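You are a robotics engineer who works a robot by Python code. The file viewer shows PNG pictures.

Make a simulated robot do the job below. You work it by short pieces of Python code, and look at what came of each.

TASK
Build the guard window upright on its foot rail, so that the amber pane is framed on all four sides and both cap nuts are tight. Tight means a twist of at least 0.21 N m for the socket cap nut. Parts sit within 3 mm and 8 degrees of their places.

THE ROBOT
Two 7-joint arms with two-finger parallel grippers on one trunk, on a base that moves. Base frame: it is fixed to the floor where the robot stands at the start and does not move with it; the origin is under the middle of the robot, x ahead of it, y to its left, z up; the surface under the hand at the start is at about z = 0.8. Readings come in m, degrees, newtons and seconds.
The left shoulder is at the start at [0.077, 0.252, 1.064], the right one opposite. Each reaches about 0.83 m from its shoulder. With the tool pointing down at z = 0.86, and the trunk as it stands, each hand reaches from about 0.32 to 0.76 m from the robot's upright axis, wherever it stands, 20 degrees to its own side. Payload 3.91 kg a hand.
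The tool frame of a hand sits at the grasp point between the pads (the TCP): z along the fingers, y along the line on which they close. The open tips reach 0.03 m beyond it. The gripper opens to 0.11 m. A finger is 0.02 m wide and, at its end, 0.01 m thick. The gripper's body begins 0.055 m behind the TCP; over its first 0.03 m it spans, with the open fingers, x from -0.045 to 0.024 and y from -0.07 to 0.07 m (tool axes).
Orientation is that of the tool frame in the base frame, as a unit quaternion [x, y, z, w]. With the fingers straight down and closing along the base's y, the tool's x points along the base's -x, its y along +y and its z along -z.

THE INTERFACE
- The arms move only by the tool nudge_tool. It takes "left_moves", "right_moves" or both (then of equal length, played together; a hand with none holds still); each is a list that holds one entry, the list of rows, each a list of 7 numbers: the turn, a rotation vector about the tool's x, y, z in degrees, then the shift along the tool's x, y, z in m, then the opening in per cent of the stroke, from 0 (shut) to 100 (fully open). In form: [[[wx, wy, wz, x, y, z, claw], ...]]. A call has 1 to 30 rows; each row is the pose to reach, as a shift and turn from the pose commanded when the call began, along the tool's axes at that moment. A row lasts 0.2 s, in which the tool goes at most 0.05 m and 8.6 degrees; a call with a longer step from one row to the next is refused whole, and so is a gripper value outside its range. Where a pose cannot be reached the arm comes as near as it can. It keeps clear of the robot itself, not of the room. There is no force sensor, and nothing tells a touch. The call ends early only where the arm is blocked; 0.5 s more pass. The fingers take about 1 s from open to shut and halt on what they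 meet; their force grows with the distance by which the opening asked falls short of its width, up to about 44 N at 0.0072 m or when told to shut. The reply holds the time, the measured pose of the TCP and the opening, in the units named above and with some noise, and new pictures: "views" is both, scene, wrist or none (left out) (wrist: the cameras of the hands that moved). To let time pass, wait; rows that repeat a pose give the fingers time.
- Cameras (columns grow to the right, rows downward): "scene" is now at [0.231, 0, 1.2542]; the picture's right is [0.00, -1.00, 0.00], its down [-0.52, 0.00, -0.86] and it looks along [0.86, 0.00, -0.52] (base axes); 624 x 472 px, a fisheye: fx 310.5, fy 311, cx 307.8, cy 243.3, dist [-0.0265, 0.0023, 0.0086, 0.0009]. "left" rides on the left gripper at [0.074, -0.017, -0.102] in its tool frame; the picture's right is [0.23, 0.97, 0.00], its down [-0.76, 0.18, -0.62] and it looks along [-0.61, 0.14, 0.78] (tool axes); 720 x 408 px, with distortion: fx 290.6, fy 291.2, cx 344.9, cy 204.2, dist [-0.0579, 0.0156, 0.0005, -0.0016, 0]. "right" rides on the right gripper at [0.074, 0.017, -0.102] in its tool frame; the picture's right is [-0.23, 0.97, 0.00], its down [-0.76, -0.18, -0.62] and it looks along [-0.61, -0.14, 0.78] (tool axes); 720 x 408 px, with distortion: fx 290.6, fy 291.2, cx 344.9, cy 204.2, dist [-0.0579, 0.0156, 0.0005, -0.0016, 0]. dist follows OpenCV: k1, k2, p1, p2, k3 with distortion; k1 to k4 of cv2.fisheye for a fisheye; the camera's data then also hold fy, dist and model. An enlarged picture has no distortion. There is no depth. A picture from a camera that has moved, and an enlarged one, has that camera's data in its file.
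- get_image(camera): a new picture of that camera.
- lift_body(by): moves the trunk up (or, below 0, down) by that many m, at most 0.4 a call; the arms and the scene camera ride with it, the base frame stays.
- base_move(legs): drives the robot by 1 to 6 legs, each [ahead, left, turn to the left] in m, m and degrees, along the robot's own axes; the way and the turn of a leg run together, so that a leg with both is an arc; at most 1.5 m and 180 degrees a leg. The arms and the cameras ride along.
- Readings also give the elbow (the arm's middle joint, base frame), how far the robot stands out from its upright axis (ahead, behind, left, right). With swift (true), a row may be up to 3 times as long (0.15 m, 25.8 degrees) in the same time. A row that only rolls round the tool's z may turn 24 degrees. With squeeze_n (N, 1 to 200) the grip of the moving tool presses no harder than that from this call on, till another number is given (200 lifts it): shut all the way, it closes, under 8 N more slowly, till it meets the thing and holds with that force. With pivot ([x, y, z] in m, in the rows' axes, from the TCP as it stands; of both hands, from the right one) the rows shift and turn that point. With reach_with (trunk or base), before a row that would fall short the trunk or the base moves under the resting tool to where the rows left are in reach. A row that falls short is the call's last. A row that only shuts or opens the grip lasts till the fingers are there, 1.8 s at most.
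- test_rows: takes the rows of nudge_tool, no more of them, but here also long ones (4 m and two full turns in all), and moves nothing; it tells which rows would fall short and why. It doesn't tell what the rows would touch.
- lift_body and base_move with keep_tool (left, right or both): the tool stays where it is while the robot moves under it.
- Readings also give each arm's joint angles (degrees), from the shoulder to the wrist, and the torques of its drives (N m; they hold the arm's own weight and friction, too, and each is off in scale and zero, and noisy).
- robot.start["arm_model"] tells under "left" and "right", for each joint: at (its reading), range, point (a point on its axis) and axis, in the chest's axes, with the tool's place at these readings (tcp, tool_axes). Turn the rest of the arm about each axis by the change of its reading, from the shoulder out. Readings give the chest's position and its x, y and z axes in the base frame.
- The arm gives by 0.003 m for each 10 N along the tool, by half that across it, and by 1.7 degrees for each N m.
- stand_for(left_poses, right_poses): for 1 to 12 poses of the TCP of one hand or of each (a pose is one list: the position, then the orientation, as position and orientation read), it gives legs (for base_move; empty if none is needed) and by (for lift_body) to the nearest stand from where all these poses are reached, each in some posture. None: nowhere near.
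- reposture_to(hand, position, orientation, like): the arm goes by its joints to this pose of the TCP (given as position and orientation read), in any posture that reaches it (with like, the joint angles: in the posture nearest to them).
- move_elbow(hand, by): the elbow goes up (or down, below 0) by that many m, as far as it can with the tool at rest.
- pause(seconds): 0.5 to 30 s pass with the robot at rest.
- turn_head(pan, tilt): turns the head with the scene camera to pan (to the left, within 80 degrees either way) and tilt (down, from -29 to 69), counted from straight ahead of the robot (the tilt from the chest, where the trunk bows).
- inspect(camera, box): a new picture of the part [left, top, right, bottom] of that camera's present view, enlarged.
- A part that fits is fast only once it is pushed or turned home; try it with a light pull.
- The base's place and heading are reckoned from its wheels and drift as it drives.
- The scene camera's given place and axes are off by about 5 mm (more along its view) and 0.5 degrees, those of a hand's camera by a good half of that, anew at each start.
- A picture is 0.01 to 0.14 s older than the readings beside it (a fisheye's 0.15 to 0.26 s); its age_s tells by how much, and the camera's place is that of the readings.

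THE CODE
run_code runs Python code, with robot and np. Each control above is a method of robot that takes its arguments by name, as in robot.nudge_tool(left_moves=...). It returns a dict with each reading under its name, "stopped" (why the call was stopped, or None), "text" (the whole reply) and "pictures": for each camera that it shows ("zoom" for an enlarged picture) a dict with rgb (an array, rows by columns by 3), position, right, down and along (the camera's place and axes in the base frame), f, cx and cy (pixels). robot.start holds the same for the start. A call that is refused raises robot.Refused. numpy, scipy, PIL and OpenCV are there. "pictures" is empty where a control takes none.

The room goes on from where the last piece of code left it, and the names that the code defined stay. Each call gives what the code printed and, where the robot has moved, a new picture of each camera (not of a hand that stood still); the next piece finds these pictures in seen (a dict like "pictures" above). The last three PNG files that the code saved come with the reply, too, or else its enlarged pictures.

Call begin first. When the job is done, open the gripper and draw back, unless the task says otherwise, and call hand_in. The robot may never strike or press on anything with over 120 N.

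Request:
begin()

```text
The code runs in /workdir/runs/start0.
t: 0.0
left_position: [0.3326, 0.1521, 1.1456]
left_orientation: [0.001, 1.0, -0.001, 0.0]
left_gripper_width: 0.1099
left_joint angles: [150.0, 37.5, -67.7, 117.1, 130.3, -111.3, 92.1]
left_joint torques: [12.73, -0.72, 4.6, -3.61, 0.05, 0.11, 0.06]
left_elbow: [0.3209, 0.4327, 1.204]
right_position: [0.408, -0.1399, 1.1019]
right_orientation: [0.001, 1.0, 0.001, -0.001]
right_gripper_width: 0.1101
right_joint angles: [136.5, 32.8, -65.3, 109.6, -65.5, 115.2, -94.7]
right_joint torques: [21.51, -0.02, 9.31, -3.45, 0.03, -0.12, -0.13]
right_elbow: [0.3602, -0.4103, 1.1519]
trunk travel left (down, up): [-0.327, 0.187]
robot x, y, heading: [-0.0003, -0.0027, 0.0]
stands out: [0.459, 0.311, 0.505, 0.482]
chest position: [0.0599, -0.0005, 1.0757]
chest axes: [[0.847, 0.0, -0.5316], [0.0, 1.0, 0.0], [0.5316, 0.0, 0.847]]
head pan, tilt: [0.0, 31.2]
at 0 s; pictures: scene, right, left
```

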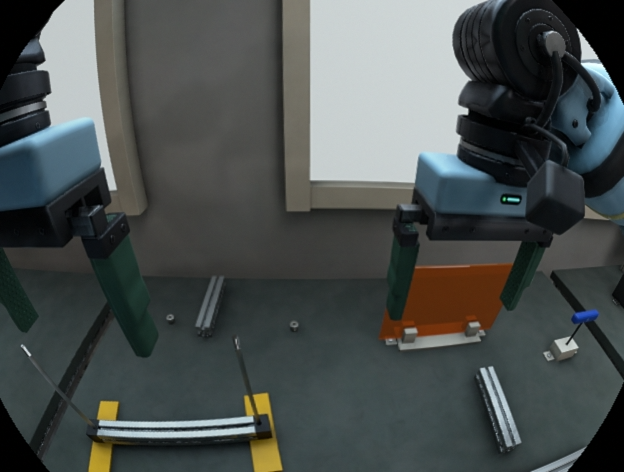

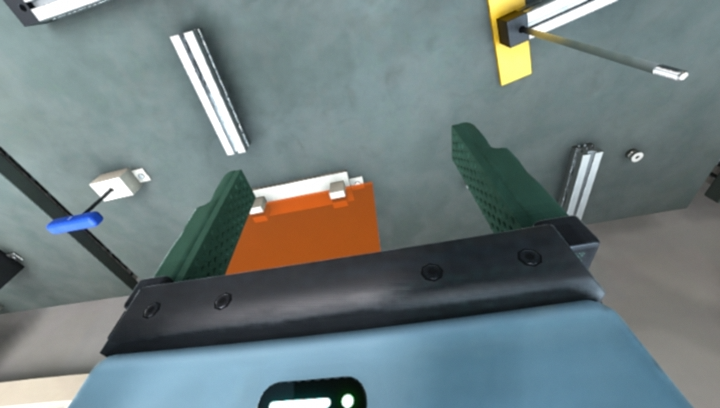

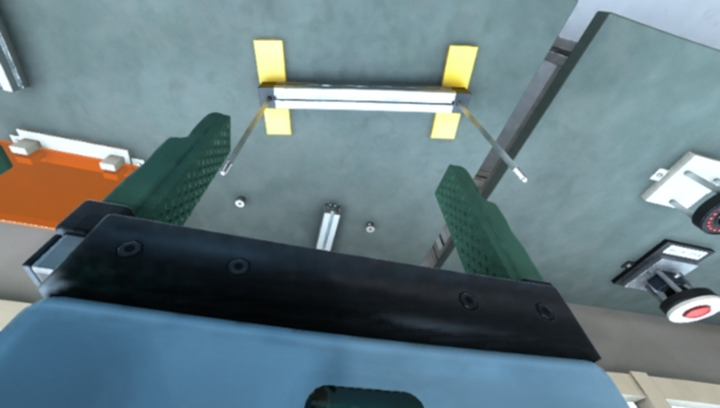

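```python
import json
def show(d,ind=0):
    for k,v in d.items():
        if isinstance(v,dict):
            print(' '*ind+k); show(v,ind+2)
        elif isinstance(v,np.ndarray) and v.size>30: print(' '*ind+k,v.shape)
        else: print(' '*ind+k,v)
show(robot.start)
r=robot.turn_head(pan=0,tilt=55)
print(r['text'])
```

```text
stopped None
text t: 0.0
left_position: [0.3326, 0.1521, 1.1456]
left_orientation: [0.001, 1.0, -0.001, 0.0]
left_gripper_width: 0.1099
left_joint angles: [150.0, 37.5, -67.7, 117.1, 130.3, -111.3, 92.1]
left_joint torques: [12.73, -0.72, 4.6, -3.61, 0.05, 0.11, 0.06]
left_elbow: [0.3209, 0.4327, 1.204]
right_position: [0.408, -0.1399, 1.1019]
right_orientation: [0.001, 1.0, 0.001, -0.001]
right_gripper_width: 0.1101
right_joint angles: [136.5, 32.8, -65.3, 109.6, -65.5, 115.2, -94.7]
right_joint torques: [21.51, -0.02, 9.31, -3.45, 0.03, -0.12, -0.13]
right_elbow: [0.3602, -0.4103, 1.1519]
trunk travel left (down, up): [-0.327, 0.187]
robot x, y, heading: [-0.0003, -0.0027, 0.0]
stands out: [0.459, 0.311, 0.505, 0.482]
chest position: [0.0599, -0.0005, 1.0757]
chest axes: [[0.847, 0.0, -0.5316], [0.0, 1.0, 0.0], [0.5316, 0.0, 0.847]]
head pan, tilt: [0.0, 31.2]
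t 0.0
left_position [0.3326, 0.1521, 1.1456]
left_orientation [0.001, 1.0, -0.001, 0.0]
left_gripper_width 0.1099
left_joint angles [150.0, 37.5, -67.7, 117.1, 130.3, -111.3, 92.1]
left_joint torques [12.73, -0.72, 4.6, -3.61, 0.05, 0.11, 0.06]
left_elbow [0.3209, 0.4327, 1.204]
right_position [0.408, -0.1399, 1.1019]
right_orientation [0.001, 1.0, 0.001, -0.001]
right_gripper_width 0.1101
right_joint angles [136.5, 32.8, -65.3, 109.6, -65.5, 115.2, -94.7]
right_joint torques [21.51, -0.02, 9.31, -3.45, 0.03, -0.12, -0.13]
right_elbow [0.3602, -0.4103, 1.1519]
trunk travel left (down, up) [-0.327, 0.187]
robot x, y, heading [-0.0003, -0.0027, 0.0]
stands out [0.459, 0.311, 0.505, 0.482]
chest position [0.0599, -0.0005, 1.0757]
chest axes [[0.847, 0.0, -0.5316], [0.0, 1.0, 0.0], [0.5316, 0.0, 0.847]]
head pan, tilt [0.0, 31.2]
pictures
  scene
    position [0.231  0.     1.2542]
    right [ 0. -1.  0.]
    down [-0.5179  0.     -0.8554]
    along [ 0.8554  0.     -0.5179]
    f 310.5
    cx 307.8
    cy 243.3
    fy 311.0
    dist [-0.0265  0.0023  0.0086  0.0009]
    model fisheye
    age_s 0.246
    rgb (472, 624, 3)
  right
    position [ 0.3364 -0.1231  1.2057]
    right [0.2305 0.9731 0.0017]
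    down [ 0.7619 -0.1816  0.6217]
    along [ 0.6053 -0.142  -0.7832]
    f 290.6
    cx 344.9
    cy 204.2
    fy 291.2
    dist [-0.0579  0.0156  0.0005 -0.0016  0.    ]
    model radial
    age_s 0.091
    rgb (408, 720, 3)
  left
    position [0.2579 0.1346 1.2489]
    right [-0.2276  0.9737 -0.0026]
    down [0.7613 0.1796 0.623 ]
    along [ 0.6071  0.1398 -0.7823]
    f 290.6
    cx 344.9
    cy 204.2
    fy 291.2
    dist [-0.0579  0.0156  0.0005 -0.0016  0.    ]
    model radial
    age_s 0.087
    rgb (408, 720, 3)
arm_model
  left
    at [149.97, 37.47, -67.67, 117.07, 130.33, -111.3, 92.15]
    range [[-66.0, 170.0], [-23.0, 147.0], [-147.0, 147.0], [2.0, 144.0], [-164.0, 164.0], [-115.0, 115.0], [-172.0, 172.0]]
    point [[0.02, 0.182, 0.0], [0.02, 0.252, 0.0], [0.0597, 0.3127, 0.0686], [0.1508, 0.4324, 0.249], [0.1388, 0.3472, 0.3052], [0.0923, 0.1528, 0.3658], [0.1215, 0.1527, 0.3193]]
    axis [[0.0, -1.0, 0.0], [-0.8658, 0.0, 0.5004], [-0.3972, -0.6083, -0.6872], [0.9165, -0.3015, -0.2628], [0.2228, 0.9306, -0.2904], [-0.8463, 0.0368, -0.5314], [-0.5317, 0.0012, 0.8469]]
    slides [False, False, False, False, False, False, False]
    tcp [0.1933, 0.1525, 0.2049]
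    tool_axes [[-0.8469, -0.0006, -0.5317], [0.0001, 1.0, -0.0014], [0.5317, -0.0012, -0.8469]]
  right
    at [136.51, 32.77, -65.28, 109.65, -65.48, 115.16, -94.66]
    range [[-66.0, 170.0], [-23.0, 147.0], [-147.0, 147.0], [2.0, 144.0], [-164.0, 164.0], [-115.0, 115.0], [-172.0, 172.0]]
    point [[0.02, -0.182, 0.0], [0.02, -0.252, 0.0], [0.0778, -0.306, 0.0609], [0.2137, -0.4092, 0.2224], [0.2145, -0.3282, 0.2856], [0.1807, -0.1399, 0.3695], [0.2099, -0.1398, 0.3229]]
    axis [[0.0, -1.0, 0.0], [0.7255, 0.0, -0.6883], [0.5787, -0.5412, 0.61], [-0.8148, -0.3516, 0.461], [-0.1616, 0.9013, 0.4018], [-0.8448, 0.0841, -0.5285], [0.5305, 0.0013, -0.8477]]
    slides [False, False, False, False, False, False, False]
    tcp [0.2815, -0.1396, 0.2085]
    tool_axes [[-0.8477, 0.0028, -0.5305], [0.0017, 1.0, 0.0026], [0.5305, 0.0013, -0.8477]]
t: 1.0
left_position: [0.3326, 0.1521, 1.1456]
left_orientation: [0.001, 1.0, -0.001, 0.0]
left_gripper_width: 0.1099
left_joint angles: [150.0, 37.5, -67.7, 117.1, 130.3, -111.3, 92.1]
left_joint torques: [12.58, -0.67, 4.37, -3.63, 0.04, 0.09, 0.05]
left_elbow: [0.3209, 0.4327, 1.204]
right_position: [0.408, -0.1399, 1.1019]
right_orientation: [0.001, 1.0, 0.001, -0.001]
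right_gripper_width: 0.1101
right_joint angles: [136.5, 32.8, -65.3, 109.6, -65.5, 115.2, -94.7]
right_joint torques: [21.54, 0.02, 9.45, -3.43, 0.01, -0.11, -0.14]
right_elbow: [0.3602, -0.4103, 1.1519]
trunk travel left (down, up): [-0.327, 0.187]
robot x, y, heading: [-0.0003, -0.0027, 0.0]
stands out: [0.459, 0.311, 0.505, 0.482]
chest position: [0.0599, -0.0005, 1.0757]
chest axes: [[0.847, 0.0, -0.5316], [0.0, 1.0, 0.0], [0.5316, 0.0, 0.847]]
head pan, tilt: [0.0, 34.6]
cut short: leg 1
at 1 s; pictures: scene
```

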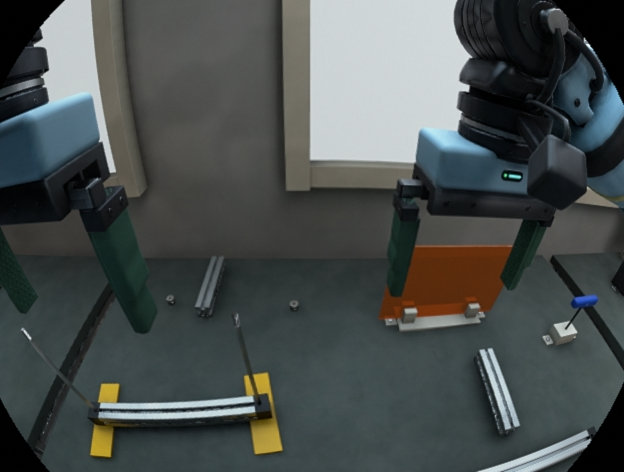

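```python
import cv2, time
from PIL import Image
from scipy.spatial.transform import Rotation as Rot, Slerp
np.set_printoptions(precision=4,suppress=True,linewidth=150)
last=dict(r)
def upd(r):
    global last
    for k,v in r.items():
        if k not in('pictures',): last[k]=v
    return r
def meas(h):
    return np.array(last[h+'_position'],float), Rot.from_quat(last[h+'_orientation']).as_matrix()
cmd={h:meas(h) for h in('left','right')}
grip={'left':100.,'right':100.}
def sync(h=None):
    for k in ([h] if h else ['left','right']): cmd[k]=meas(k)
def Rz(d): return Rot.from_euler('z',d,degrees=True).as_matrix()
def Ry(d): return Rot.from_euler('y',d,degrees=True).as_matrix()
def Rx(d): return Rot.from_euler('x',d,degrees=True).as_matrix()
RD=np.diag([-1.,1,-1])
def down(yaw=0): return Rz(yaw)@RD
def interp(p0,R0,p1,R1,step,astep,n=None):
    rv=Rot.from_matrix(R0.T@R1).as_rotvec()
    if n is None:
        n=max(1,int(np.ceil(np.linalg.norm(p1-p0)/step-1e-9)),int(np.ceil(np.degrees(np.linalg.norm(rv))/astep-1e-9)))
    return [(p0+(p1-p0)*i/n, R0@Rot.from_rotvec(rv*i/n).as_matrix()) for i in range(1,n+1)]
def rows_for(h,poses,gs):
    p0,R0=cmd[h]
    return [list(map(float,list(np.degrees(Rot.from_matrix(R0.T@R).as_rotvec()))+list(R0.T@(p-p0))+[g])) for (p,R),g in zip(poses,gs)]
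def brief(h):
    p,R=meas(h); pc,Rc=cmd[h]
    print(h,'t',last['t'],'p',p,'err mm',np.round((p-pc)*1e3,1),'rot err',np.round(np.degrees(Rot.from_matrix(R@Rc.T).as_rotvec()),2),'w',last[h+'_gripper_width'],'q',last[h+'_joint angles'])
def play(h,poses,gs=None,quiet=False,**kw):
    if gs is None: gs=[grip[h]]*len(poses)
    r=None
    for i in range(0,len(poses),30):
        ps=poses[i:i+30]; g=gs[i:i+30]
        r=upd(robot.nudge_tool(**{h+'_moves':[rows_for(h,ps,g)]},**kw))
        cmd[h]=ps[-1]; grip[h]=g[-1]
        bad=[l for l in r['text'].split('\n') if not any(l.startswith(s) for s in('t:','left_','right_','trunk travel','robot x','stands out','chest ','head pan','at '))]
        if r['stopped'] or bad:
            print('!!',h,r['stopped'],bad); brief(h)
            if r['stopped'] or any('short' in b for b in bad):
                sync(h); r['bad']=True; return r
    if not quiet: brief(h)
    return r
def go(h,p=None,R=None,g=None,step=0.035,astep=7,d=None,**kw):
    p0,R0=cmd[h]
    p=p0.copy() if p is None else np.array(p,float)
    if d is not None: p=p+np.array(d,float)
    R=R0 if R is None else R
    poses=interp(p0,R0,p,R,step,astep)
    return play(h,poses,[grip[h] if g is None else g]*len(poses),**kw)
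def setgrip(h,g,n=1,**kw):
    return play(h,[cmd[h]]*n,[g]*n,**kw)
def test(h,poses):
    r=robot.test_rows(**{h+'_moves':[rows_for(h,poses,[grip[h]]*len(poses))]})
    return r['text']
def K(c): return np.array([[c['f'],0,c['cx']],[0,c.get('fy',c['f']),c['cy']],[0,0,1.]])
def CR(c): return np.array([c['right'],c['down'],c['along']],float).T
def ray(c,uv):
    uv=np.array(uv,float).reshape(-1,1,2)
    if c.get('model')=='fisheye': n=cv2.fisheye.undistortPoints(uv,K(c),np.array(c['dist'],float))
    elif c.get('dist') is not None and len(c['dist']): n=cv2.undistortPointsIter(uv,K(c),np.array(c['dist'],float),None,None,(3,50,1e-9))
    else: n=cv2.undistortPoints(uv,K(c),None)
    n=n.reshape(-1,2); d=np.c_[n,np.ones(len(n))]@CR(c).T
    d/=np.linalg.norm(d,axis=1)[:,None]
    return d if len(d)>1 else d[0]
def onz(c,uv,z):
    d=ray(c,uv); o=np.array(c['position'],float)
    return o+d*((z-o[2])/d[...,2])[...,None]
def proj(c,P):
    P=np.array(P,float).reshape(-1,3); X=(P-np.array(c['position']))@CR(c)
    if c.get('model')=='fisheye': u,_=cv2.fisheye.projectPoints(X.reshape(-1,1,3),np.zeros(3),np.zeros(3),K(c),np.array(c['dist'],float))
    else: u,_=cv2.projectPoints(X.reshape(-1,1,3),np.zeros(3),np.zeros(3),K(c),np.array(c['dist'],float) if c.get('dist') is not None and len(c['dist']) else None)
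    u=u.reshape(-1,2); return u if len(u)>1 else u[0]
def tri(obs):
    A=np.zeros((3,3));b=np.zeros(3)
    for c,uv in obs:
        d=ray(c,uv);M=np.eye(3)-np.outer(d,d);A+=M;b+=M@np.array(c['position'])
    P=np.linalg.solve(A,b)
    return P,[np.round(proj(c,P)-np.array(uv),1) for c,uv in obs]
def save(c,name,scale=1):
    im=Image.fromarray(c['rgb'] if isinstance(c,dict) else c)
    if scale!=1: im=im.resize((int(im.width*scale),int(im.height*scale)),Image.BICUBIC)
    im.save(name)
def zoom(cam,box,name=None):
    r=robot.inspect(camera=cam,box=[int(b) for b in box]); c=r['pictures']['zoom']
    if name: save(c,name)
    return c
def img(cam):
    return robot.get_image(camera=cam)['pictures'][cam]
S0=robot.start['pictures']
go('left',[0.36,0.36,1.15])
go('right',[0.40,-0.36,1.15])
r=upd(robot.turn_head(pan=0,tilt=55)); print(r['text'])
```

```text
!! left None ['left hand out of reach, approached as far as the arm can: row 5 (row 5: joint 1, 6 at its end (1 is at the shoulder); short by 0.01 m and 0.0 degrees)', "left joints allow a turn about the tool's z of: [230.0, -110.0]"]
left t 2.5 p [0.3537 0.3153 1.1512] err mm [ -6.3 -44.7   1.2] rot err [-0.11  0.11 -0.  ] w 0.1099 q [168.5, 63.6, -92.2, 114.9, 128.1, -115.3, 59.8]
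!! right None ['right hand out of reach, approached as far as the arm can: row 7 (row 7: joint 1, 6 at its end (1 is at the shoulder); short by 0.009 m and 0.0 degrees)', "right joints allow a turn about the tool's z of: [300.0, -40.0]"]
right t 4.3 p [ 0.3991 -0.3511  1.1467] err mm [-0.9  8.9 -3.3] rot err [ 0.11 -0.   -0.  ] w 0.1101 q [170.2, 63.0, -99.7, 105.6, -58.4, 115.3, -131.8]
t: 5.5
left_position: [0.3533, 0.315, 1.1506]
left_orientation: [0.001, 1.0, -0.001, 0.0]
left_gripper_width: 0.1099
left_joint angles: [169.0, 63.3, -91.8, 114.6, 128.4, -115.8, 60.1]
left_joint torques: [9.69, -5.94, 4.75, -3.22, 0.04, 0.09, 0.04]
left_elbow: [0.1958, 0.5361, 1.1914]
right_position: [0.399, -0.3508, 1.1466]
right_orientation: [0.001, 1.0, 0.001, -0.001]
right_gripper_width: 0.1101
right_joint angles: [170.1, 62.9, -99.6, 105.7, -58.5, 115.3, -131.7]
right_joint torques: [15.02, -7.67, 9.08, -4.38, 0.05, -0.09, -0.17]
right_elbow: [0.1997, -0.5368, 1.1905]
trunk travel left (down, up): [-0.327, 0.187]
robot x, y, heading: [-0.0003, -0.0027, 0.0]
stands out: [0.452, 0.311, 0.604, 0.606]
chest position: [0.0604, -0.0, 1.0725]
chest axes: [[0.846, 0.0, -0.5332], [0.0, 1.0, 0.0], [0.5332, 0.0, 0.846]]
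head pan, tilt: [0.0, 55.0]
at 6 s; pictures: scene, right, left
```

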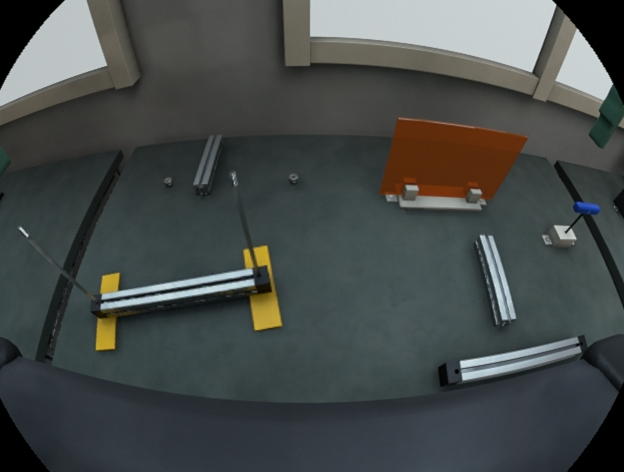

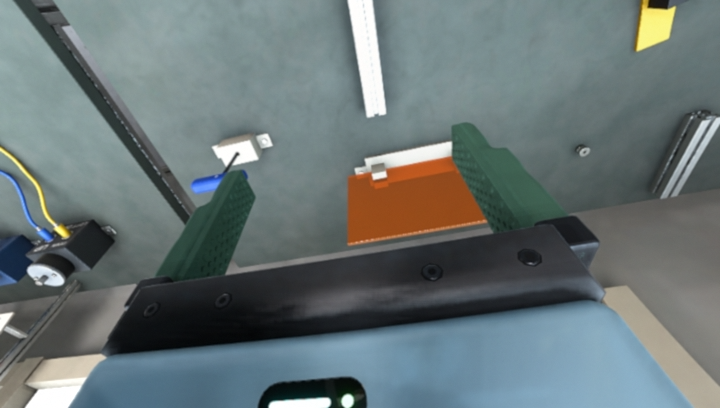

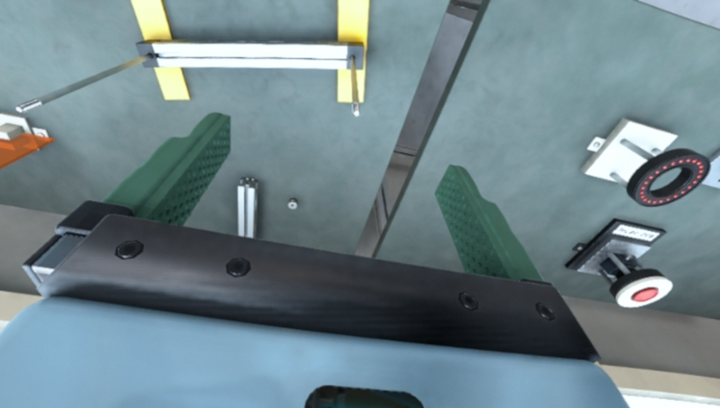

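```python
S1=dict(seen)
z1=zoom('scene',[0,150,310,380],'a.png')
z2=zoom('scene',[420,210,620,400],'b.png')
z3=zoom('scene',[150,120,310,220],'c.png')
print({k:v for k,v in z1.items() if k!='rgb'},z1['rgb'].shape)
```

```text
{'position': array([0.2127, 0.    , 1.2172]), 'right': array([ 0., -1.,  0.]), 'down': array([-0.8188,  0.    , -0.5741]), 'along': array([ 0.5741,  0.    , -0.8188]), 'f': 348.4, 'cx': 621.2, 'cy': 262.0, 'age_s': 0.226} (624, 624, 3)
at 6 s; pictures: a.png, b.png, c.png
```

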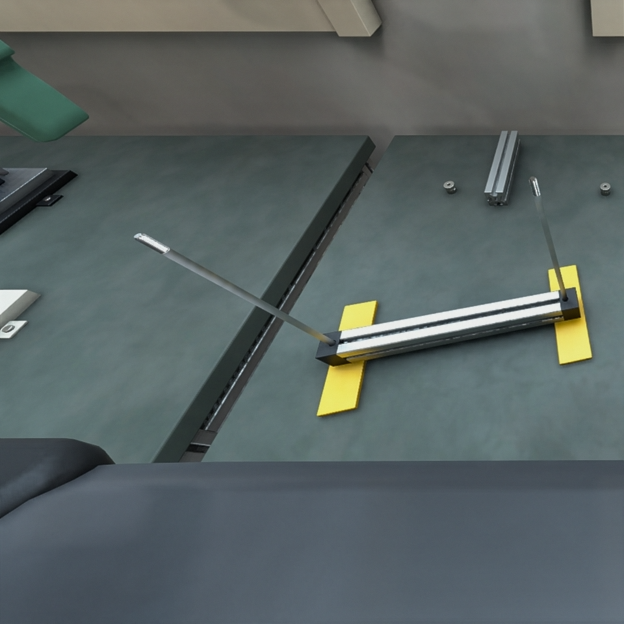

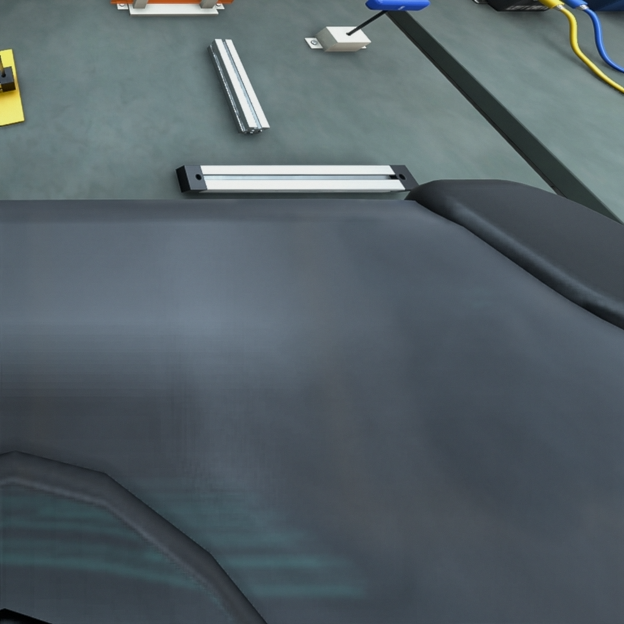

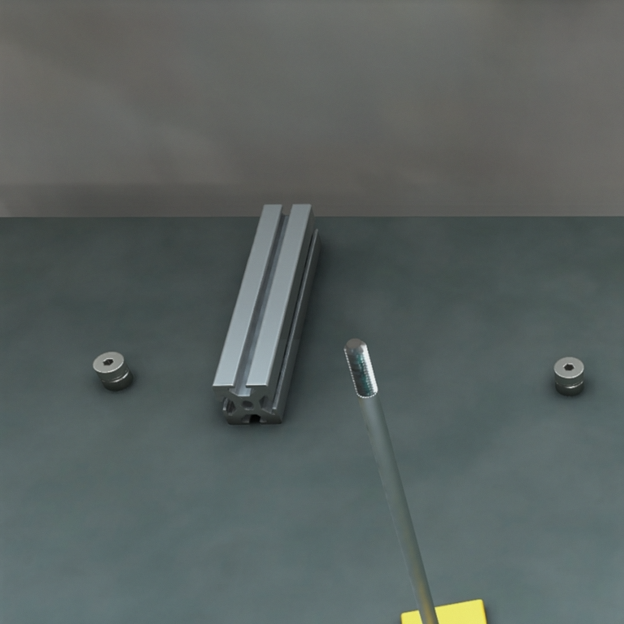

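```python
z4=zoom('scene',[150,155,230,215],'a.png')
z5=zoom('scene',[225,240,295,335],'b.png')
z6=zoom('scene',[535,190,610,260],'c.png')
```

```text
at 6 s; pictures: a.png, b.png, c.png
```

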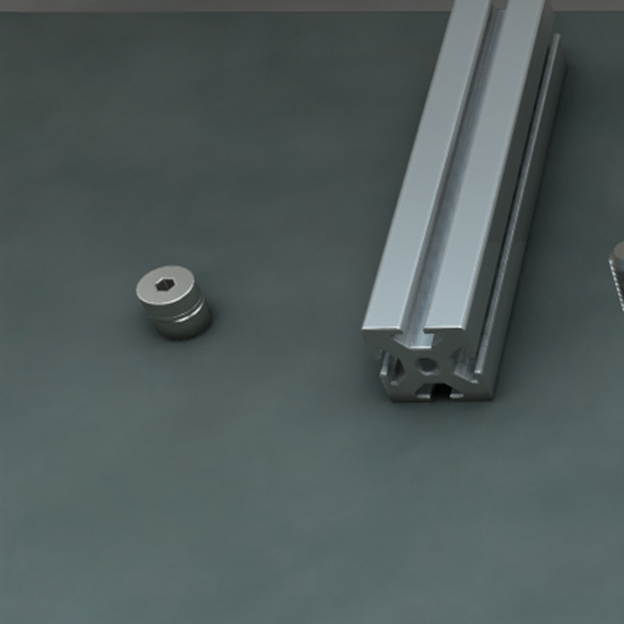

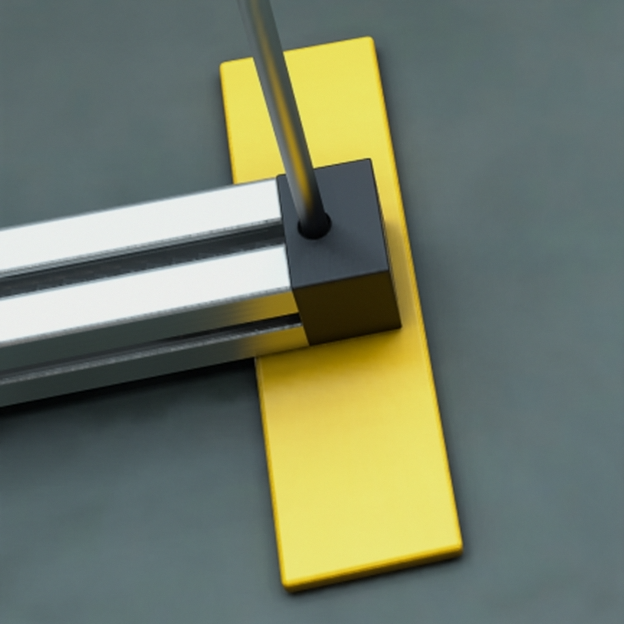

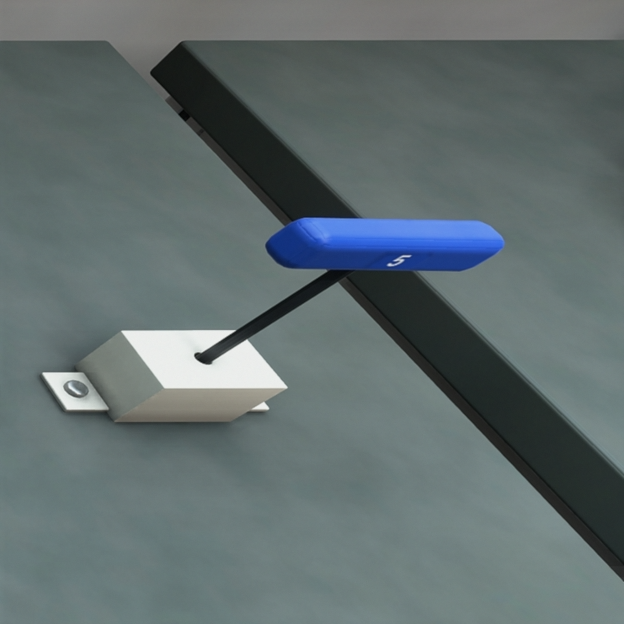

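```python
z7=zoom('scene',[375,105,535,220],'a.png')
z8=zoom('scene',[465,230,530,330],'b.png')
z9=zoom('scene',[430,330,595,390],'c.png')
```

```text
at 6 s; pictures: a.png, b.png, c.png
```

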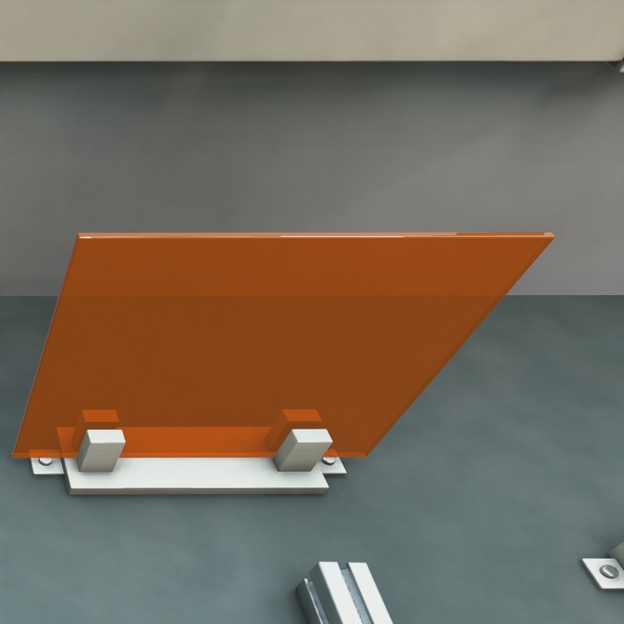

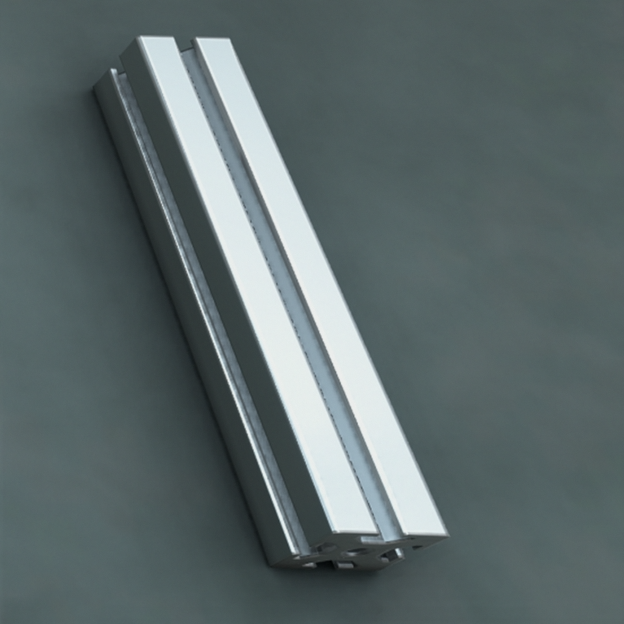

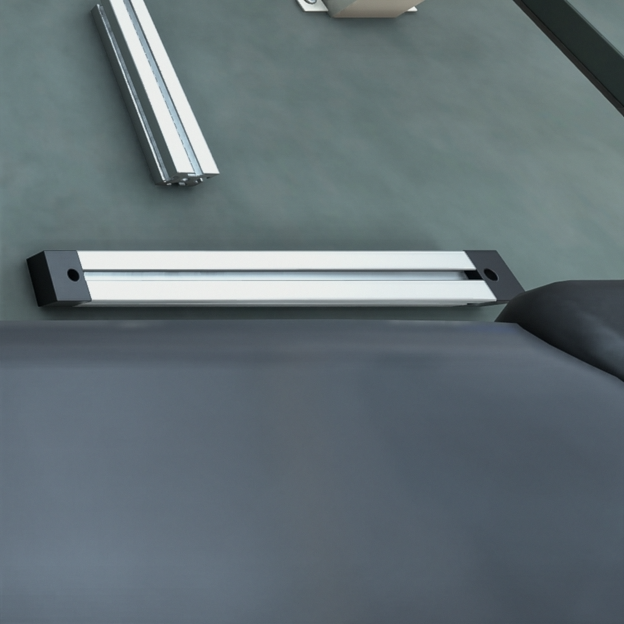

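```python
print('nutL',tri([(z4,(165,285)),(S0['left'],(370,226)),(S1['left'],(293,203)),(S0['right'],(637,156))]))
print('nutR',tri([(z3,(569,367)),(S0['left'],(240,202)),(S1['right'],(584,151))]))
print('rodR top',tri([(z3,(355,345)),(S0['left'],(223,174)),(S1['left'],(18,108)),(S0['right'],(686,76))]))
print('rodL top',tri([(z1,(139,237)),(S0['left'],(526,180)),(S1['left'],(356,113))]))
print('rodR base',tri([(z5,(314,226)),(S0['left'],(271,98)),(S1['left'],(152,56)),(S0['right'],(522,30))]))
print('rodL base',tri([(z1,(331,342)),(S0['left'],(460,104)),(S1['left'],(354,58))]))
print('foot corner',tri([(z5,(372,38)),(S0['left'],(266,135)),(S1['left'],(165,99)),(S0['right'],(501,85))]))
for n,c,uv,z in [('post1 near top',z4,[(362,329),(465,330)],.83),('post1 near bot',z4,[(392,402),(494,401)],.80),('post1 far top',z3,[(263,205),(311,205)],.83),
 ('post2',z8,[(138,37),(230,39),(331,532),(448,535)],.83),('rail',z9,[(73,274),(490,274),(44,251),(57,301),(497,251)],.83),('pane bot',z7,[(13,457),(367,457)],.806),('key hole',z6,[(204,357)],.83)]:
    print(n,onz(c,uv,z))
print('pane top',tri([(z7,(553,235)),(S1['right'],(348,244))]))
print('key',tri([(z6,(385,235)),(S0['right'],(75,224))]))
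print('keyhole',tri([(z6,(204,357)),(S0['right'],(111,189)),(S1['right'],(237,154))]))
```

```text
nutL (array([0.6419, 0.2781, 0.8181]), [array([19.3, 18.1]), array([1.2, 2.7]), array([-1.1,  2.4]), array([ 1.8, -3.6])])
nutR (array([0.6438, 0.0193, 0.8137]), [array([12.7,  8.3]), array([2. , 3.2]), array([ 2.1, -1.1])])
rodR top (array([0.4167, 0.063 , 1.035 ]), [array([18.4,  5.2]), array([2.3, 1.5]), array([0.8, 5.7]), array([  8. , -10.1])])
rodL top (array([0.3596, 0.3251, 1.0347]), [array([-2.2,  1.9]), array([-0.7,  0. ]), array([-0.6,  1.5])])
rodR base (array([0.4188, 0.0648, 0.837 ]), [array([19.2, 16.9]), array([1.2, 3.1]), array([-0.2,  3.6]), array([ 2.5, -5.4])])
rodL base (array([0.3601, 0.3267, 0.8432]), [array([-1.1,  3.8]), array([0.7, 1.3]), array([-1.8,  1.9])])
foot corner (array([0.489 , 0.0586, 0.8099]), [array([22.5, 12.2]), array([2.3, 1.2]), array([-1. ,  3.2]), array([ 2.3, -3.2])])
post1 near top [[0.6185 0.2162 0.83  ]
 [0.6181 0.1868 0.83  ]]
post1 near bot [[0.6191 0.217  0.8   ]
 [0.6195 0.1867 0.8   ]]
post1 far top [[0.7791 0.2211 0.83  ]
 [0.7791 0.191  0.83  ]]
post2 [[ 0.5009 -0.3013  0.83  ]
 [ 0.5001 -0.3302  0.83  ]
 [ 0.3421 -0.2941  0.83  ]
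 [ 0.3413 -0.3238  0.83  ]]
rail [[ 0.2761 -0.199   0.83  ]
 [ 0.2761 -0.4662  0.83  ]
 [ 0.2899 -0.1844  0.83  ]
 [ 0.2607 -0.184   0.83  ]
 [ 0.2899 -0.4812  0.83  ]]
pane bot [[ 0.6127 -0.1344  0.806 ]
 [ 0.6127 -0.3883  0.806 ]]
key hole [ 0.5131 -0.5488  0.83  ]
pane top (array([ 0.6114, -0.3954,  0.9734]), [array([1.2, 5.9]), array([1.1, 2.1])])
key (array([ 0.5017, -0.5314,  0.9259]), [array([10.6, -0.4]), array([ 2.5, -0.2])])
keyhole (array([ 0.512 , -0.5574,  0.8257]), [array([10.9,  7.1]), array([1.7, 1. ]), array([1.2, 0.9])])
at 6 s; pictures: none, as the robot has not moved
```

```python
import os
print(os.cpu_count())
t0=time.time()
r=upd(robot.lift_body(by=0.15)); print(r['text']); sync()
print(time.time()-t0)
t0=time.time(); c=zoom('left',[0,0,408,408]); print(time.time()-t0, c['rgb'].shape, c['f'])
```

```text
2
t: 7.9
left_position: [0.3538, 0.3158, 1.2971]
left_orientation: [0.001, 1.0, -0.001, -0.001]
left_gripper_width: 0.1099
left_joint angles: [144.4, 60.6, -89.0, 109.1, 121.5, -115.1, 56.0]
left_joint torques: [11.8, -5.33, 5.47, -2.78, 0.06, 0.03, 0.04]
left_elbow: [0.1793, 0.5274, 1.345]
right_position: [0.4013, -0.3519, 1.2979]
right_orientation: [0.001, 1.0, 0.002, -0.001]
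right_gripper_width: 0.1101
right_joint angles: [144.6, 59.2, -94.5, 98.3, -64.5, 115.0, -135.7]
right_joint torques: [18.1, -6.02, 9.94, -3.6, 0.09, -0.02, -0.13]
right_elbow: [0.1893, -0.5238, 1.3419]
trunk travel left (down, up): [-0.477, 0.037]
robot x, y, heading: [-0.0002, -0.0027, 0.0]
stands out: [0.455, 0.28, 0.595, 0.592]
chest position: [0.0132, -0.0002, 1.2292]
chest axes: [[0.9622, 0.0, -0.2723], [0.0, 1.0, 0.0], [0.2723, 0.0, 0.9622]]
head pan, tilt: [0.0, 55.0]
2.2592380046844482
1.2013561725616455 (411, 720, 3) 279.2
at 8 s; pictures: scene, right, left, 018_zoom.png
```

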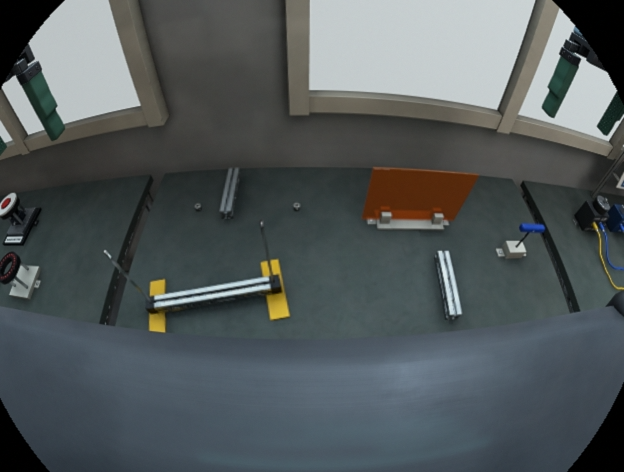

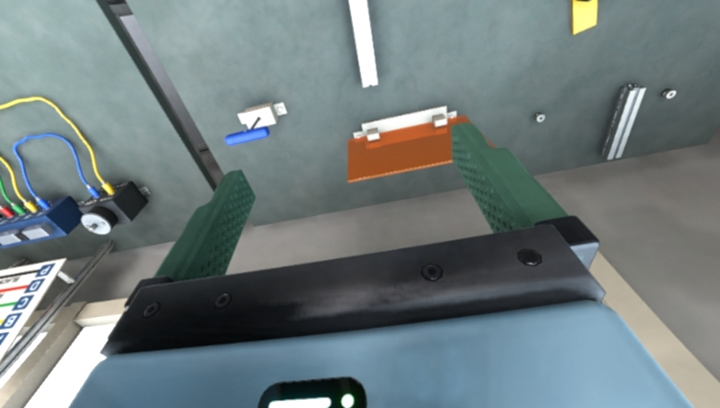

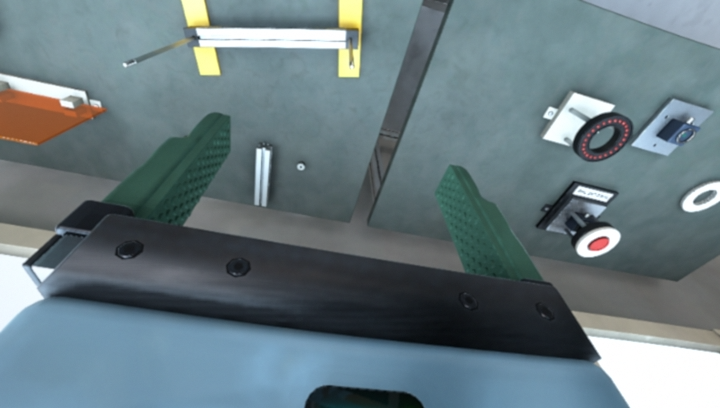

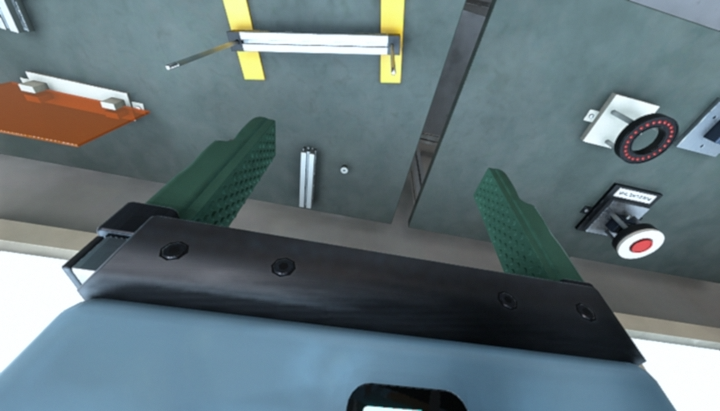

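```python
from scipy.optimize import least_squares
AM=robot.start['arm_model']
def chest():
    return np.array(last['chest position'],float), np.array(last['chest axes'],float).T
def rod(a,t):
    a=a/np.linalg.norm(a);Kx=np.array([[0,-a[2],a[1]],[a[2],0,-a[0]],[-a[1],a[0],0]]);return np.eye(3)+np.sin(t)*Kx+(1-np.cos(t))*Kx@Kx
def fk(h,q,ch=None,full=False):
    m=AM[h]; cp,cR=ch or chest(); R=cR.copy(); t=cp.copy(); pts=[];axs=[]
    for i in range(7):
        a=np.array(m['axis'][i]);p=np.array(m['point'][i]); pts.append(R@p+t); axs.append(R@a)
        Ri=rod(a,np.radians(q[i]-m['at'][i])); t=t+R@(p-Ri@p); R=R@Ri
    P=R@np.array(m['tcp'])+t; Rt=R@np.array(m['tool_axes']).T
    return (P,Rt,np.array(pts),np.array(axs)) if full else (P,Rt)
for h in('left','right'):
    P,R=fk(h,last[h+'_joint angles']); p,Rm=meas(h); print(P-p,np.degrees(Rot.from_matrix(R@Rm.T).as_rotvec()))
def ik(h,p,R,q0,ch=None,it=100,center=0.3):
    rg=np.array(AM[h]['range']); q=np.array(q0,float); mid=rg.mean(1); half=(rg[:,1]-rg[:,0])/2
    for k in range(it):
        P,Rt,pts,axs=fk(h,q,ch,True)
        e=np.r_[np.array(p)-P,0.3*Rot.from_matrix(R@Rt.T).as_rotvec()]
        J=np.r_[np.cross(axs,P-pts).T,0.3*axs.T]
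        Ji=J.T@np.linalg.inv(J@J.T+1e-4*np.eye(6))
        u=(q-mid)/half
        dq=Ji@e+(np.eye(7)-Ji@J)@(-center*u**5)*(k<it-15)
        dq=dq/max(1,np.abs(dq).max()/0.25)
        q=np.clip(q+np.degrees(dq),rg[:,0],rg[:,1])
    P,Rt=fk(h,q,ch)
    return q,np.linalg.norm(P-p)+0.3*np.linalg.norm(Rot.from_matrix(R@Rt.T).as_rotvec()),np.min(np.minimum(q-rg[:,0],rg[:,1]-q))
def iks(h,p,R,ch=None,n=12,seed=0):
    rs=np.random.RandomState(seed); rg=np.array(AM[h]['range']); out=[]
    for i in range(n):
        q0=last[h+'_joint angles'] if i==0 else rg[:,0]+(rg[:,1]-rg[:,0])*rs.uniform(.1,.9,7)
        q,e,m=ik(h,np.array(p,float),R,q0,ch,60)
        if e<0.002 and not any(np.abs(q-o[0]).max()<25 for o in out): out.append((q,m,fk(h,q,ch,True)[2][3]))
    return out
def piks(*a,**k):
    o=iks(*a,**k)
    for q,m,el in o: print('   ',np.round(q),'margin',round(m),'elbow',np.round(el,2))
    if not o: print('    none')
CH0=(np.array(robot.start['chest position']),np.array(robot.start['chest axes']).T)
CH1=chest()
def Rxz(x,z):
    x=np.array(x,float);z=np.array(z,float);z/=np.linalg.norm(z);x=x-z*(x@z);x/=np.linalg.norm(x);return np.array([x,np.cross(z,x),z]).T
for nm,ch in(('low',CH0),('high',CH1)):
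    print(nm)
    print(' L pick'); piks('left',[0.68,0.203,0.825],down(0),ch)
    for zz in(0.92,1.14):
        print(' L horiz',zz); piks('left',[0.36,0.327,zz],Rxz([0,0,1],Rz(12.7)@[0,-1,0]),ch)
        print(' R horiz',zz); piks('right',[0.419,0.065,zz],Rxz([0,0,1],Rz(12.7)@[0,1,0]),ch)
```

```text
[-0.0002  0.0005  0.0004] [-0.0195 -0.1307  0.2072]
[ 0.0002 -0.     -0.0012] [ 0.0055 -0.01   -0.0656]
low
 L pick
    [115.  19. -85.  49.  83. -88.  30.] margin 27 elbow [0.4  0.33 1.03]
    [ 119.   19.  -94.   49.  -89.   84. -150.] margin 22 elbow [0.4  0.33 1.04]
    [  97.  -16.   28.   49.  -33. -107.   -9.] margin 7 elbow [0.38 0.17 0.95]
 L horiz 0.92
    [  8.  49.  28. 118. -39.  73. -76.] margin 26 elbow [0.01 0.51 0.87]
    [  95.   98.  -93.  118.    7.   60. -123.] margin 26 elbow [0.06 0.59 1.07]
    [ 16.  39.  30. 118. 132. -82. 114.] margin 26 elbow [0.03 0.47 0.82]
    [  63.   99.  -65.  118.   13.   61. -129.] margin 26 elbow [0.07 0.58 1.09]
    [ 155.   23.  143.  118. -116. -110.   -5.] margin 4 elbow [0.34 0.4  1.21]
    [   0.  125.  -27.  118. -137.  -77.   19.] margin 22 elbow [0.19 0.53 1.2 ]
 R horiz 0.92
    [ 90.  32. -76. 107. -33.  32. -83.] margin 37 elbow [ 0.33 -0.4   0.91]
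    [ 67.  20. -47. 107. -68.  52. -59.] margin 37 elbow [ 0.28 -0.35  0.82]
    [ 127.   26. -123.  107. -133.  -37.   33.] margin 24 elbow [ 0.39 -0.38  1.08]
    [ 70.  22. -50. 107. 115. -49. 119.] margin 37 elbow [ 0.29 -0.36  0.83]
 L horiz 1.14
    [ 35.  60.  37. 122. -34.  70. -38.] margin 22 elbow [0.11 0.55 0.92]
    [113. 105. -68. 122.   3.  59. -79.] margin 22 elbow [0.02 0.58 1.09]
    [ 37.  59.  36. 122. 144. -71. 144.] margin 20 elbow [0.12 0.54 0.91]
    [ -2.  74.  59. 122. -16.  61. -59.] margin 22 elbow [0.05 0.58 1.  ]
    [  50.  131.  -34.  122. -141.  -74.   61.] margin 16 elbow [0.04 0.51 1.27]
 R horiz 1.14
    [120.  32. -75. 111. -25.  28. -58.] margin 33 elbow [ 0.37 -0.41  1.06]
    [101.  24. -51. 111. -59.  41. -32.] margin 33 elbow [ 0.38 -0.37  0.97]
    [ 151.   31. -111.  111. -137.  -32.   65.] margin 19 elbow [ 0.34 -0.4   1.2 ]
    [ 97.  20. -45. 111. 114. -46. 152.] margin 20 elbow [ 0.38 -0.35  0.95]
high
 L pick
    none
 L horiz 0.92
    [  6.  36.  11.  91. 127. -85.  88.] margin 30 elbow [0.02 0.45 0.96]
    [  5.  44.   3.  91. -44.  79. -98.] margin 36 elbow [0.02 0.48 0.98]
    [  95.   71. -137.   91.   26.   70. -153.] margin 10 elbow [0.16 0.56 1.18]
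    [  11.   63.  -23.   91.  -19.   68. -117.] margin 47 elbow [0.05 0.54 1.06]
    [  79.   74. -116.   91. -162.  -67.   34.] margin 2 elbow [0.13 0.56 1.16]
 R horiz 0.92
    [  57.   20.  -68.   76.  -37.   52. -102.] margin 43 elbow [ 0.25 -0.34  0.99]
    [ 45.  12. -45.  76. -62.  64. -90.] margin 35 elbow [ 0.21 -0.3   0.95]
    [  88.   18. -119.   76.   28.   50. -142.] margin 28 elbow [ 0.34 -0.33  1.11]
    [ 42.   8. -38.  76. 111. -69.  93.] margin 31 elbow [ 0.2  -0.28  0.93]
    [  93.   15. -129.   76. -140.  -54.   31.] margin 18 elbow [ 0.35 -0.31  1.13]
 L horiz 1.14
    [  7.  52.  23. 115. -40.  72. -64.] margin 29 elbow [0.03 0.52 1.03]
    [  89.   95.  -89.  115.    4.   58. -108.] margin 29 elbow [0.03 0.59 1.22]
    [ 13.  43.  26. 115. 132. -79. 123.] margin 29 elbow [0.05 0.49 0.99]
    [  55.   96.  -59.  115.    9.   59. -113.] margin 29 elbow [0.04 0.59 1.24]
    [ 150.   21.  144.  115. -113. -109.   10.] margin 3 elbow [0.27 0.39 1.42]
    [  -7.  126.  -23.  115. -136.  -75.   33.] margin 21 elbow [0.13 0.53 1.38]
 R horiz 1.14
    [ 85.  30. -77. 100. -25.  35. -81.] margin 44 elbow [ 0.32 -0.39  1.12]
    [ 62.  18. -46. 100. -64.  54. -55.] margin 41 elbow [ 0.28 -0.34  1.02]
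    [ 104.   30. -102.  100.   15.   34. -112.] margin 44 elbow [ 0.33 -0.39  1.21]
    [ 62.  19. -46. 100. 117. -53. 125.] margin 42 elbow [ 0.28 -0.34  1.02]
    [ 120.   24. -123.  100. -134.  -42.   44.] margin 24 elbow [ 0.34 -0.37  1.28]
at 8 s; pictures: none, as the robot has not moved
```

```python
go('left',[0.42,0.28,1.25]); go('right',[0.44,-0.30,1.25])
r=upd(robot.lift_body(by=-0.10)); sync(); print(last['left_position'],last['right_position'],last['chest position'],last['trunk travel left (down, up)'])
r=robot.test_rows(left_moves=[rows_for('left',[(np.array([0.45,0.25,1.12]),down(0)),(np.array([0.5,0.3,1.12]),down(-90))],[100,100])])
print({k:v for k,v in r.items()})
```

```text
!! left None ["left joints allow a turn about the tool's z of: [230.0, -120.0]"]
left t 9.1 p [0.4179 0.2814 1.2506] err mm [-2.1  1.4  0.6] rot err [-0.   -0.34  0.11] w 0.1099 q [140.6, 52.9, -96.6, 103.5, 115.5, -105.3, 52.9]
left t 9.1 p [0.4179 0.2814 1.2506] err mm [-2.1  1.4  0.6] rot err [-0.   -0.34  0.11] w 0.1099 q [140.6, 52.9, -96.6, 103.5, 115.5, -105.3, 52.9]
!! right None ["right joints allow a turn about the tool's z of: [310.0, -40.0]"]
right t 10.2 p [ 0.4417 -0.2984  1.2503] err mm [1.7 1.6 0.3] rot err [-0.11 -0.11 -0.  ] w 0.1101 q [139.1, 52.2, -98.9, 98.3, -66.5, 104.7, -132.3]
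right t 10.2 p [ 0.4417 -0.2984  1.2503] err mm [1.7 1.6 0.3] rot err [-0.11 -0.11 -0.  ] w 0.1101 q [139.1, 52.2, -98.9, 98.3, -66.5, 104.7, -132.3]
[0.4191, 0.2813, 1.1523] [0.4392, -0.2989, 1.1511] [0.0493, -0.0007, 1.1244] [-0.377, 0.137]
{'stopped': None, 'text': 'every row is in reach', 'every row is in reach': '', 'pictures': {}}
at 12 s; pictures: scene, right, left
```

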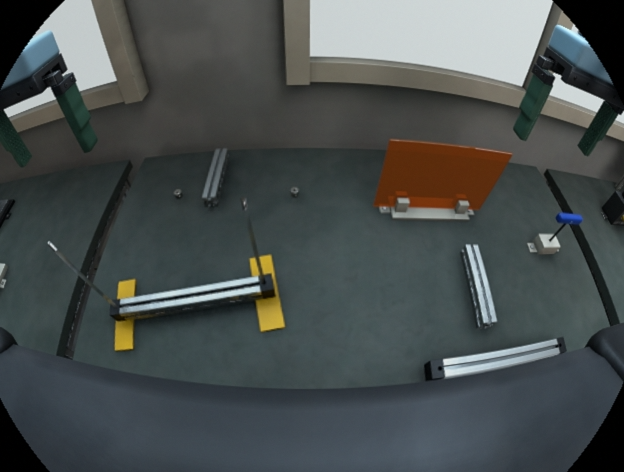

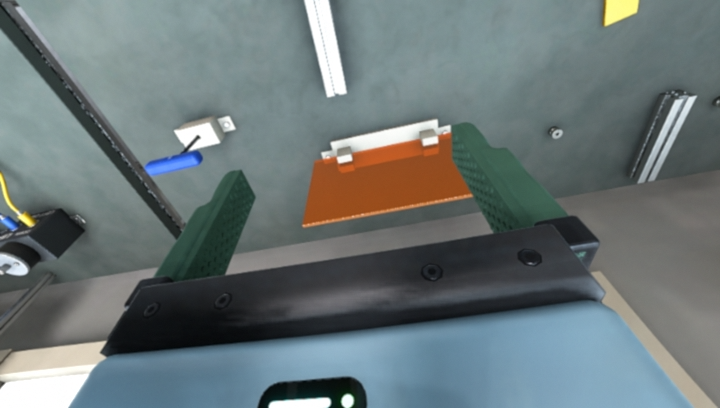

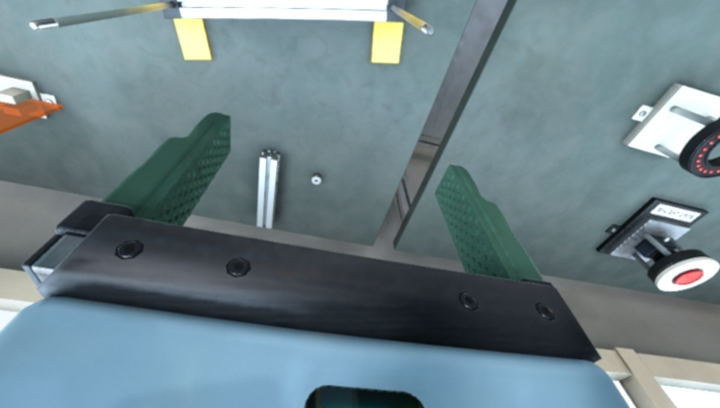

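```python
IGN=('t:','left_','right_','trunk travel','robot x','stands out','chest ','head pan','at ','left joints allow','right joints allow')
def play(h,poses,gs=None,quiet=False,**kw):
    if gs is None: gs=[grip[h]]*len(poses)
    r=None
    for i in range(0,len(poses),30):
        ps=poses[i:i+30]; g=gs[i:i+30]
        r=upd(robot.nudge_tool(**{h+'_moves':[rows_for(h,ps,g)]},**kw))
        cmd[h]=ps[-1]; grip[h]=g[-1]
        bad=[l for l in r['text'].split('\n') if not l.startswith(IGN)]
        if r['stopped'] or bad:
            print('!!',h,r['stopped'],bad); brief(h)
            if r['stopped'] or any('short' in b for b in bad):
                sync(h); r['bad']=True; return r
    if not quiet: brief(h)
    return r
def wait(s=0.5): return upd(robot.pause(seconds=s))
def snap(cam,P,full=None,w=None):
    full=full or img(cam)
    X=(np.array(P)-full['position'])@CR(full)
    if X[2]<0.02: return None
    u=proj(full,P); H,W=full['rgb'].shape[:2]
    if not(5<u[0]<W-5 and 5<u[1]<H-5): return None
    w=w or (120 if cam!='scene' else 100); hh=w*408/720 if cam!='scene' else w
    x0=np.clip(u[0]-w/2,0,W-w); y0=np.clip(u[1]-hh/2,0,H-hh)
    c=zoom(cam,[x0,y0,x0+w,y0+hh]); c['cam']=cam
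    return c
FE={'nutL':np.array([0.642,0.279,0.816]),'nutR':np.array([0.644,0.020,0.816]),'footR':np.array([0.419,0.055,0.806]),'footL':np.array([0.358,0.337,0.806])}
CAL=[]
def calshot(cam,keys=None):
    wait(0.8); f=img(cam); f['cam']=cam; e={'cam':cam,'full':f,'z':{},'tool':meas(cam) if cam!='scene' else None}
    for k in keys or FE:
        c=snap(cam,FE[k],f,w=None if k.startswith('nut') else (240 if cam!='scene' else 130))
        if c: e['z'][k]=c
    CAL.append(e); print(len(CAL)-1,cam,list(e['z'])); return e
def sheet(ims,name,cols=3,w=400):
    ims=[i['rgb'] if isinstance(i,dict) else i for i in ims]
    ims=[cv2.resize(i,(w,int(i.shape[0]*w/i.shape[1])),interpolation=cv2.INTER_AREA) for i in ims]
    hh=max(i.shape[0] for i in ims); rows=(len(ims)+cols-1)//cols
    S=np.zeros((rows*hh,cols*w,3),np.uint8)
    for n,i in enumerate(ims): S[(n//cols)*hh:(n//cols)*hh+i.shape[0],(n%cols)*w:(n%cols+1)*w]=i
    save(S,name)
calshot('scene')
for p,R in [([0.38,0.2,1.13],down(0)),([0.45,0.32,1.12],down(-50)),([0.54,0.30,1.11],down(-90)),([0.60,0.25,1.10],down(-135)),([0.60,0.17,1.10],down(-180))]:
    r=go('left',p,R)
    if r.get('bad'): break
    calshot('left')
sheet([e['full'] for e in CAL],'a.png',2,600)
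sheet([c for e in CAL for c in e['z'].values()],'b.png',4,300)
```

```text
0 scene ['nutL', 'nutR', 'footR', 'footL']
left t 13.8 p [0.3783 0.1977 1.1291] err mm [-1.7 -2.3 -0.9] rot err [-0.11 -0.23  0.  ] w 0.1099 q [146.0, 47.8, -82.3, 119.2, 120.3, -104.2, 76.6]
1 left ['nutL', 'nutR', 'footR', 'footL']
left t 16.6 p [0.4519 0.3191 1.1196] err mm [ 1.9 -0.9 -0.4] rot err [0.05 0.1  0.1 ] w 0.1099 q [142.6, 59.1, -87.0, 105.7, 109.3, -109.1, 0.4]
2 left ['nutL', 'nutR', 'footR']
left t 19.0 p [0.5405 0.2995 1.1102] err mm [ 0.5 -0.5  0.2] rot err [-0.16  0.16 -0.16] w 0.1099 q [139.4, 46.7, -89.8, 86.2, 103.9, -106.2, -48.6]
3 left ['nutL', 'nutR', 'footR']
left t 21.5 p [0.6006 0.2492 1.0994] err mm [ 0.6 -0.8 -0.6] rot err [0.08 0.41 0.18] w 0.1099 q [134.4, 32.8, -87.3, 69.2, 99.1, -105.7, -96.9]
4 left ['nutL', 'nutR', 'footR', 'footL']
left t 24.1 p [0.5974 0.1703 1.1003] err mm [-2.6  0.3  0.3] rot err [-0.11  0.23  0.  ] w 0.1099 q [134.2, 24.1, -86.4, 67.7, 100.2, -104.8, -134.6]
5 left ['nutR', 'footR', 'footL']
at 25 s; pictures: scene, left, a.png, b.png
```

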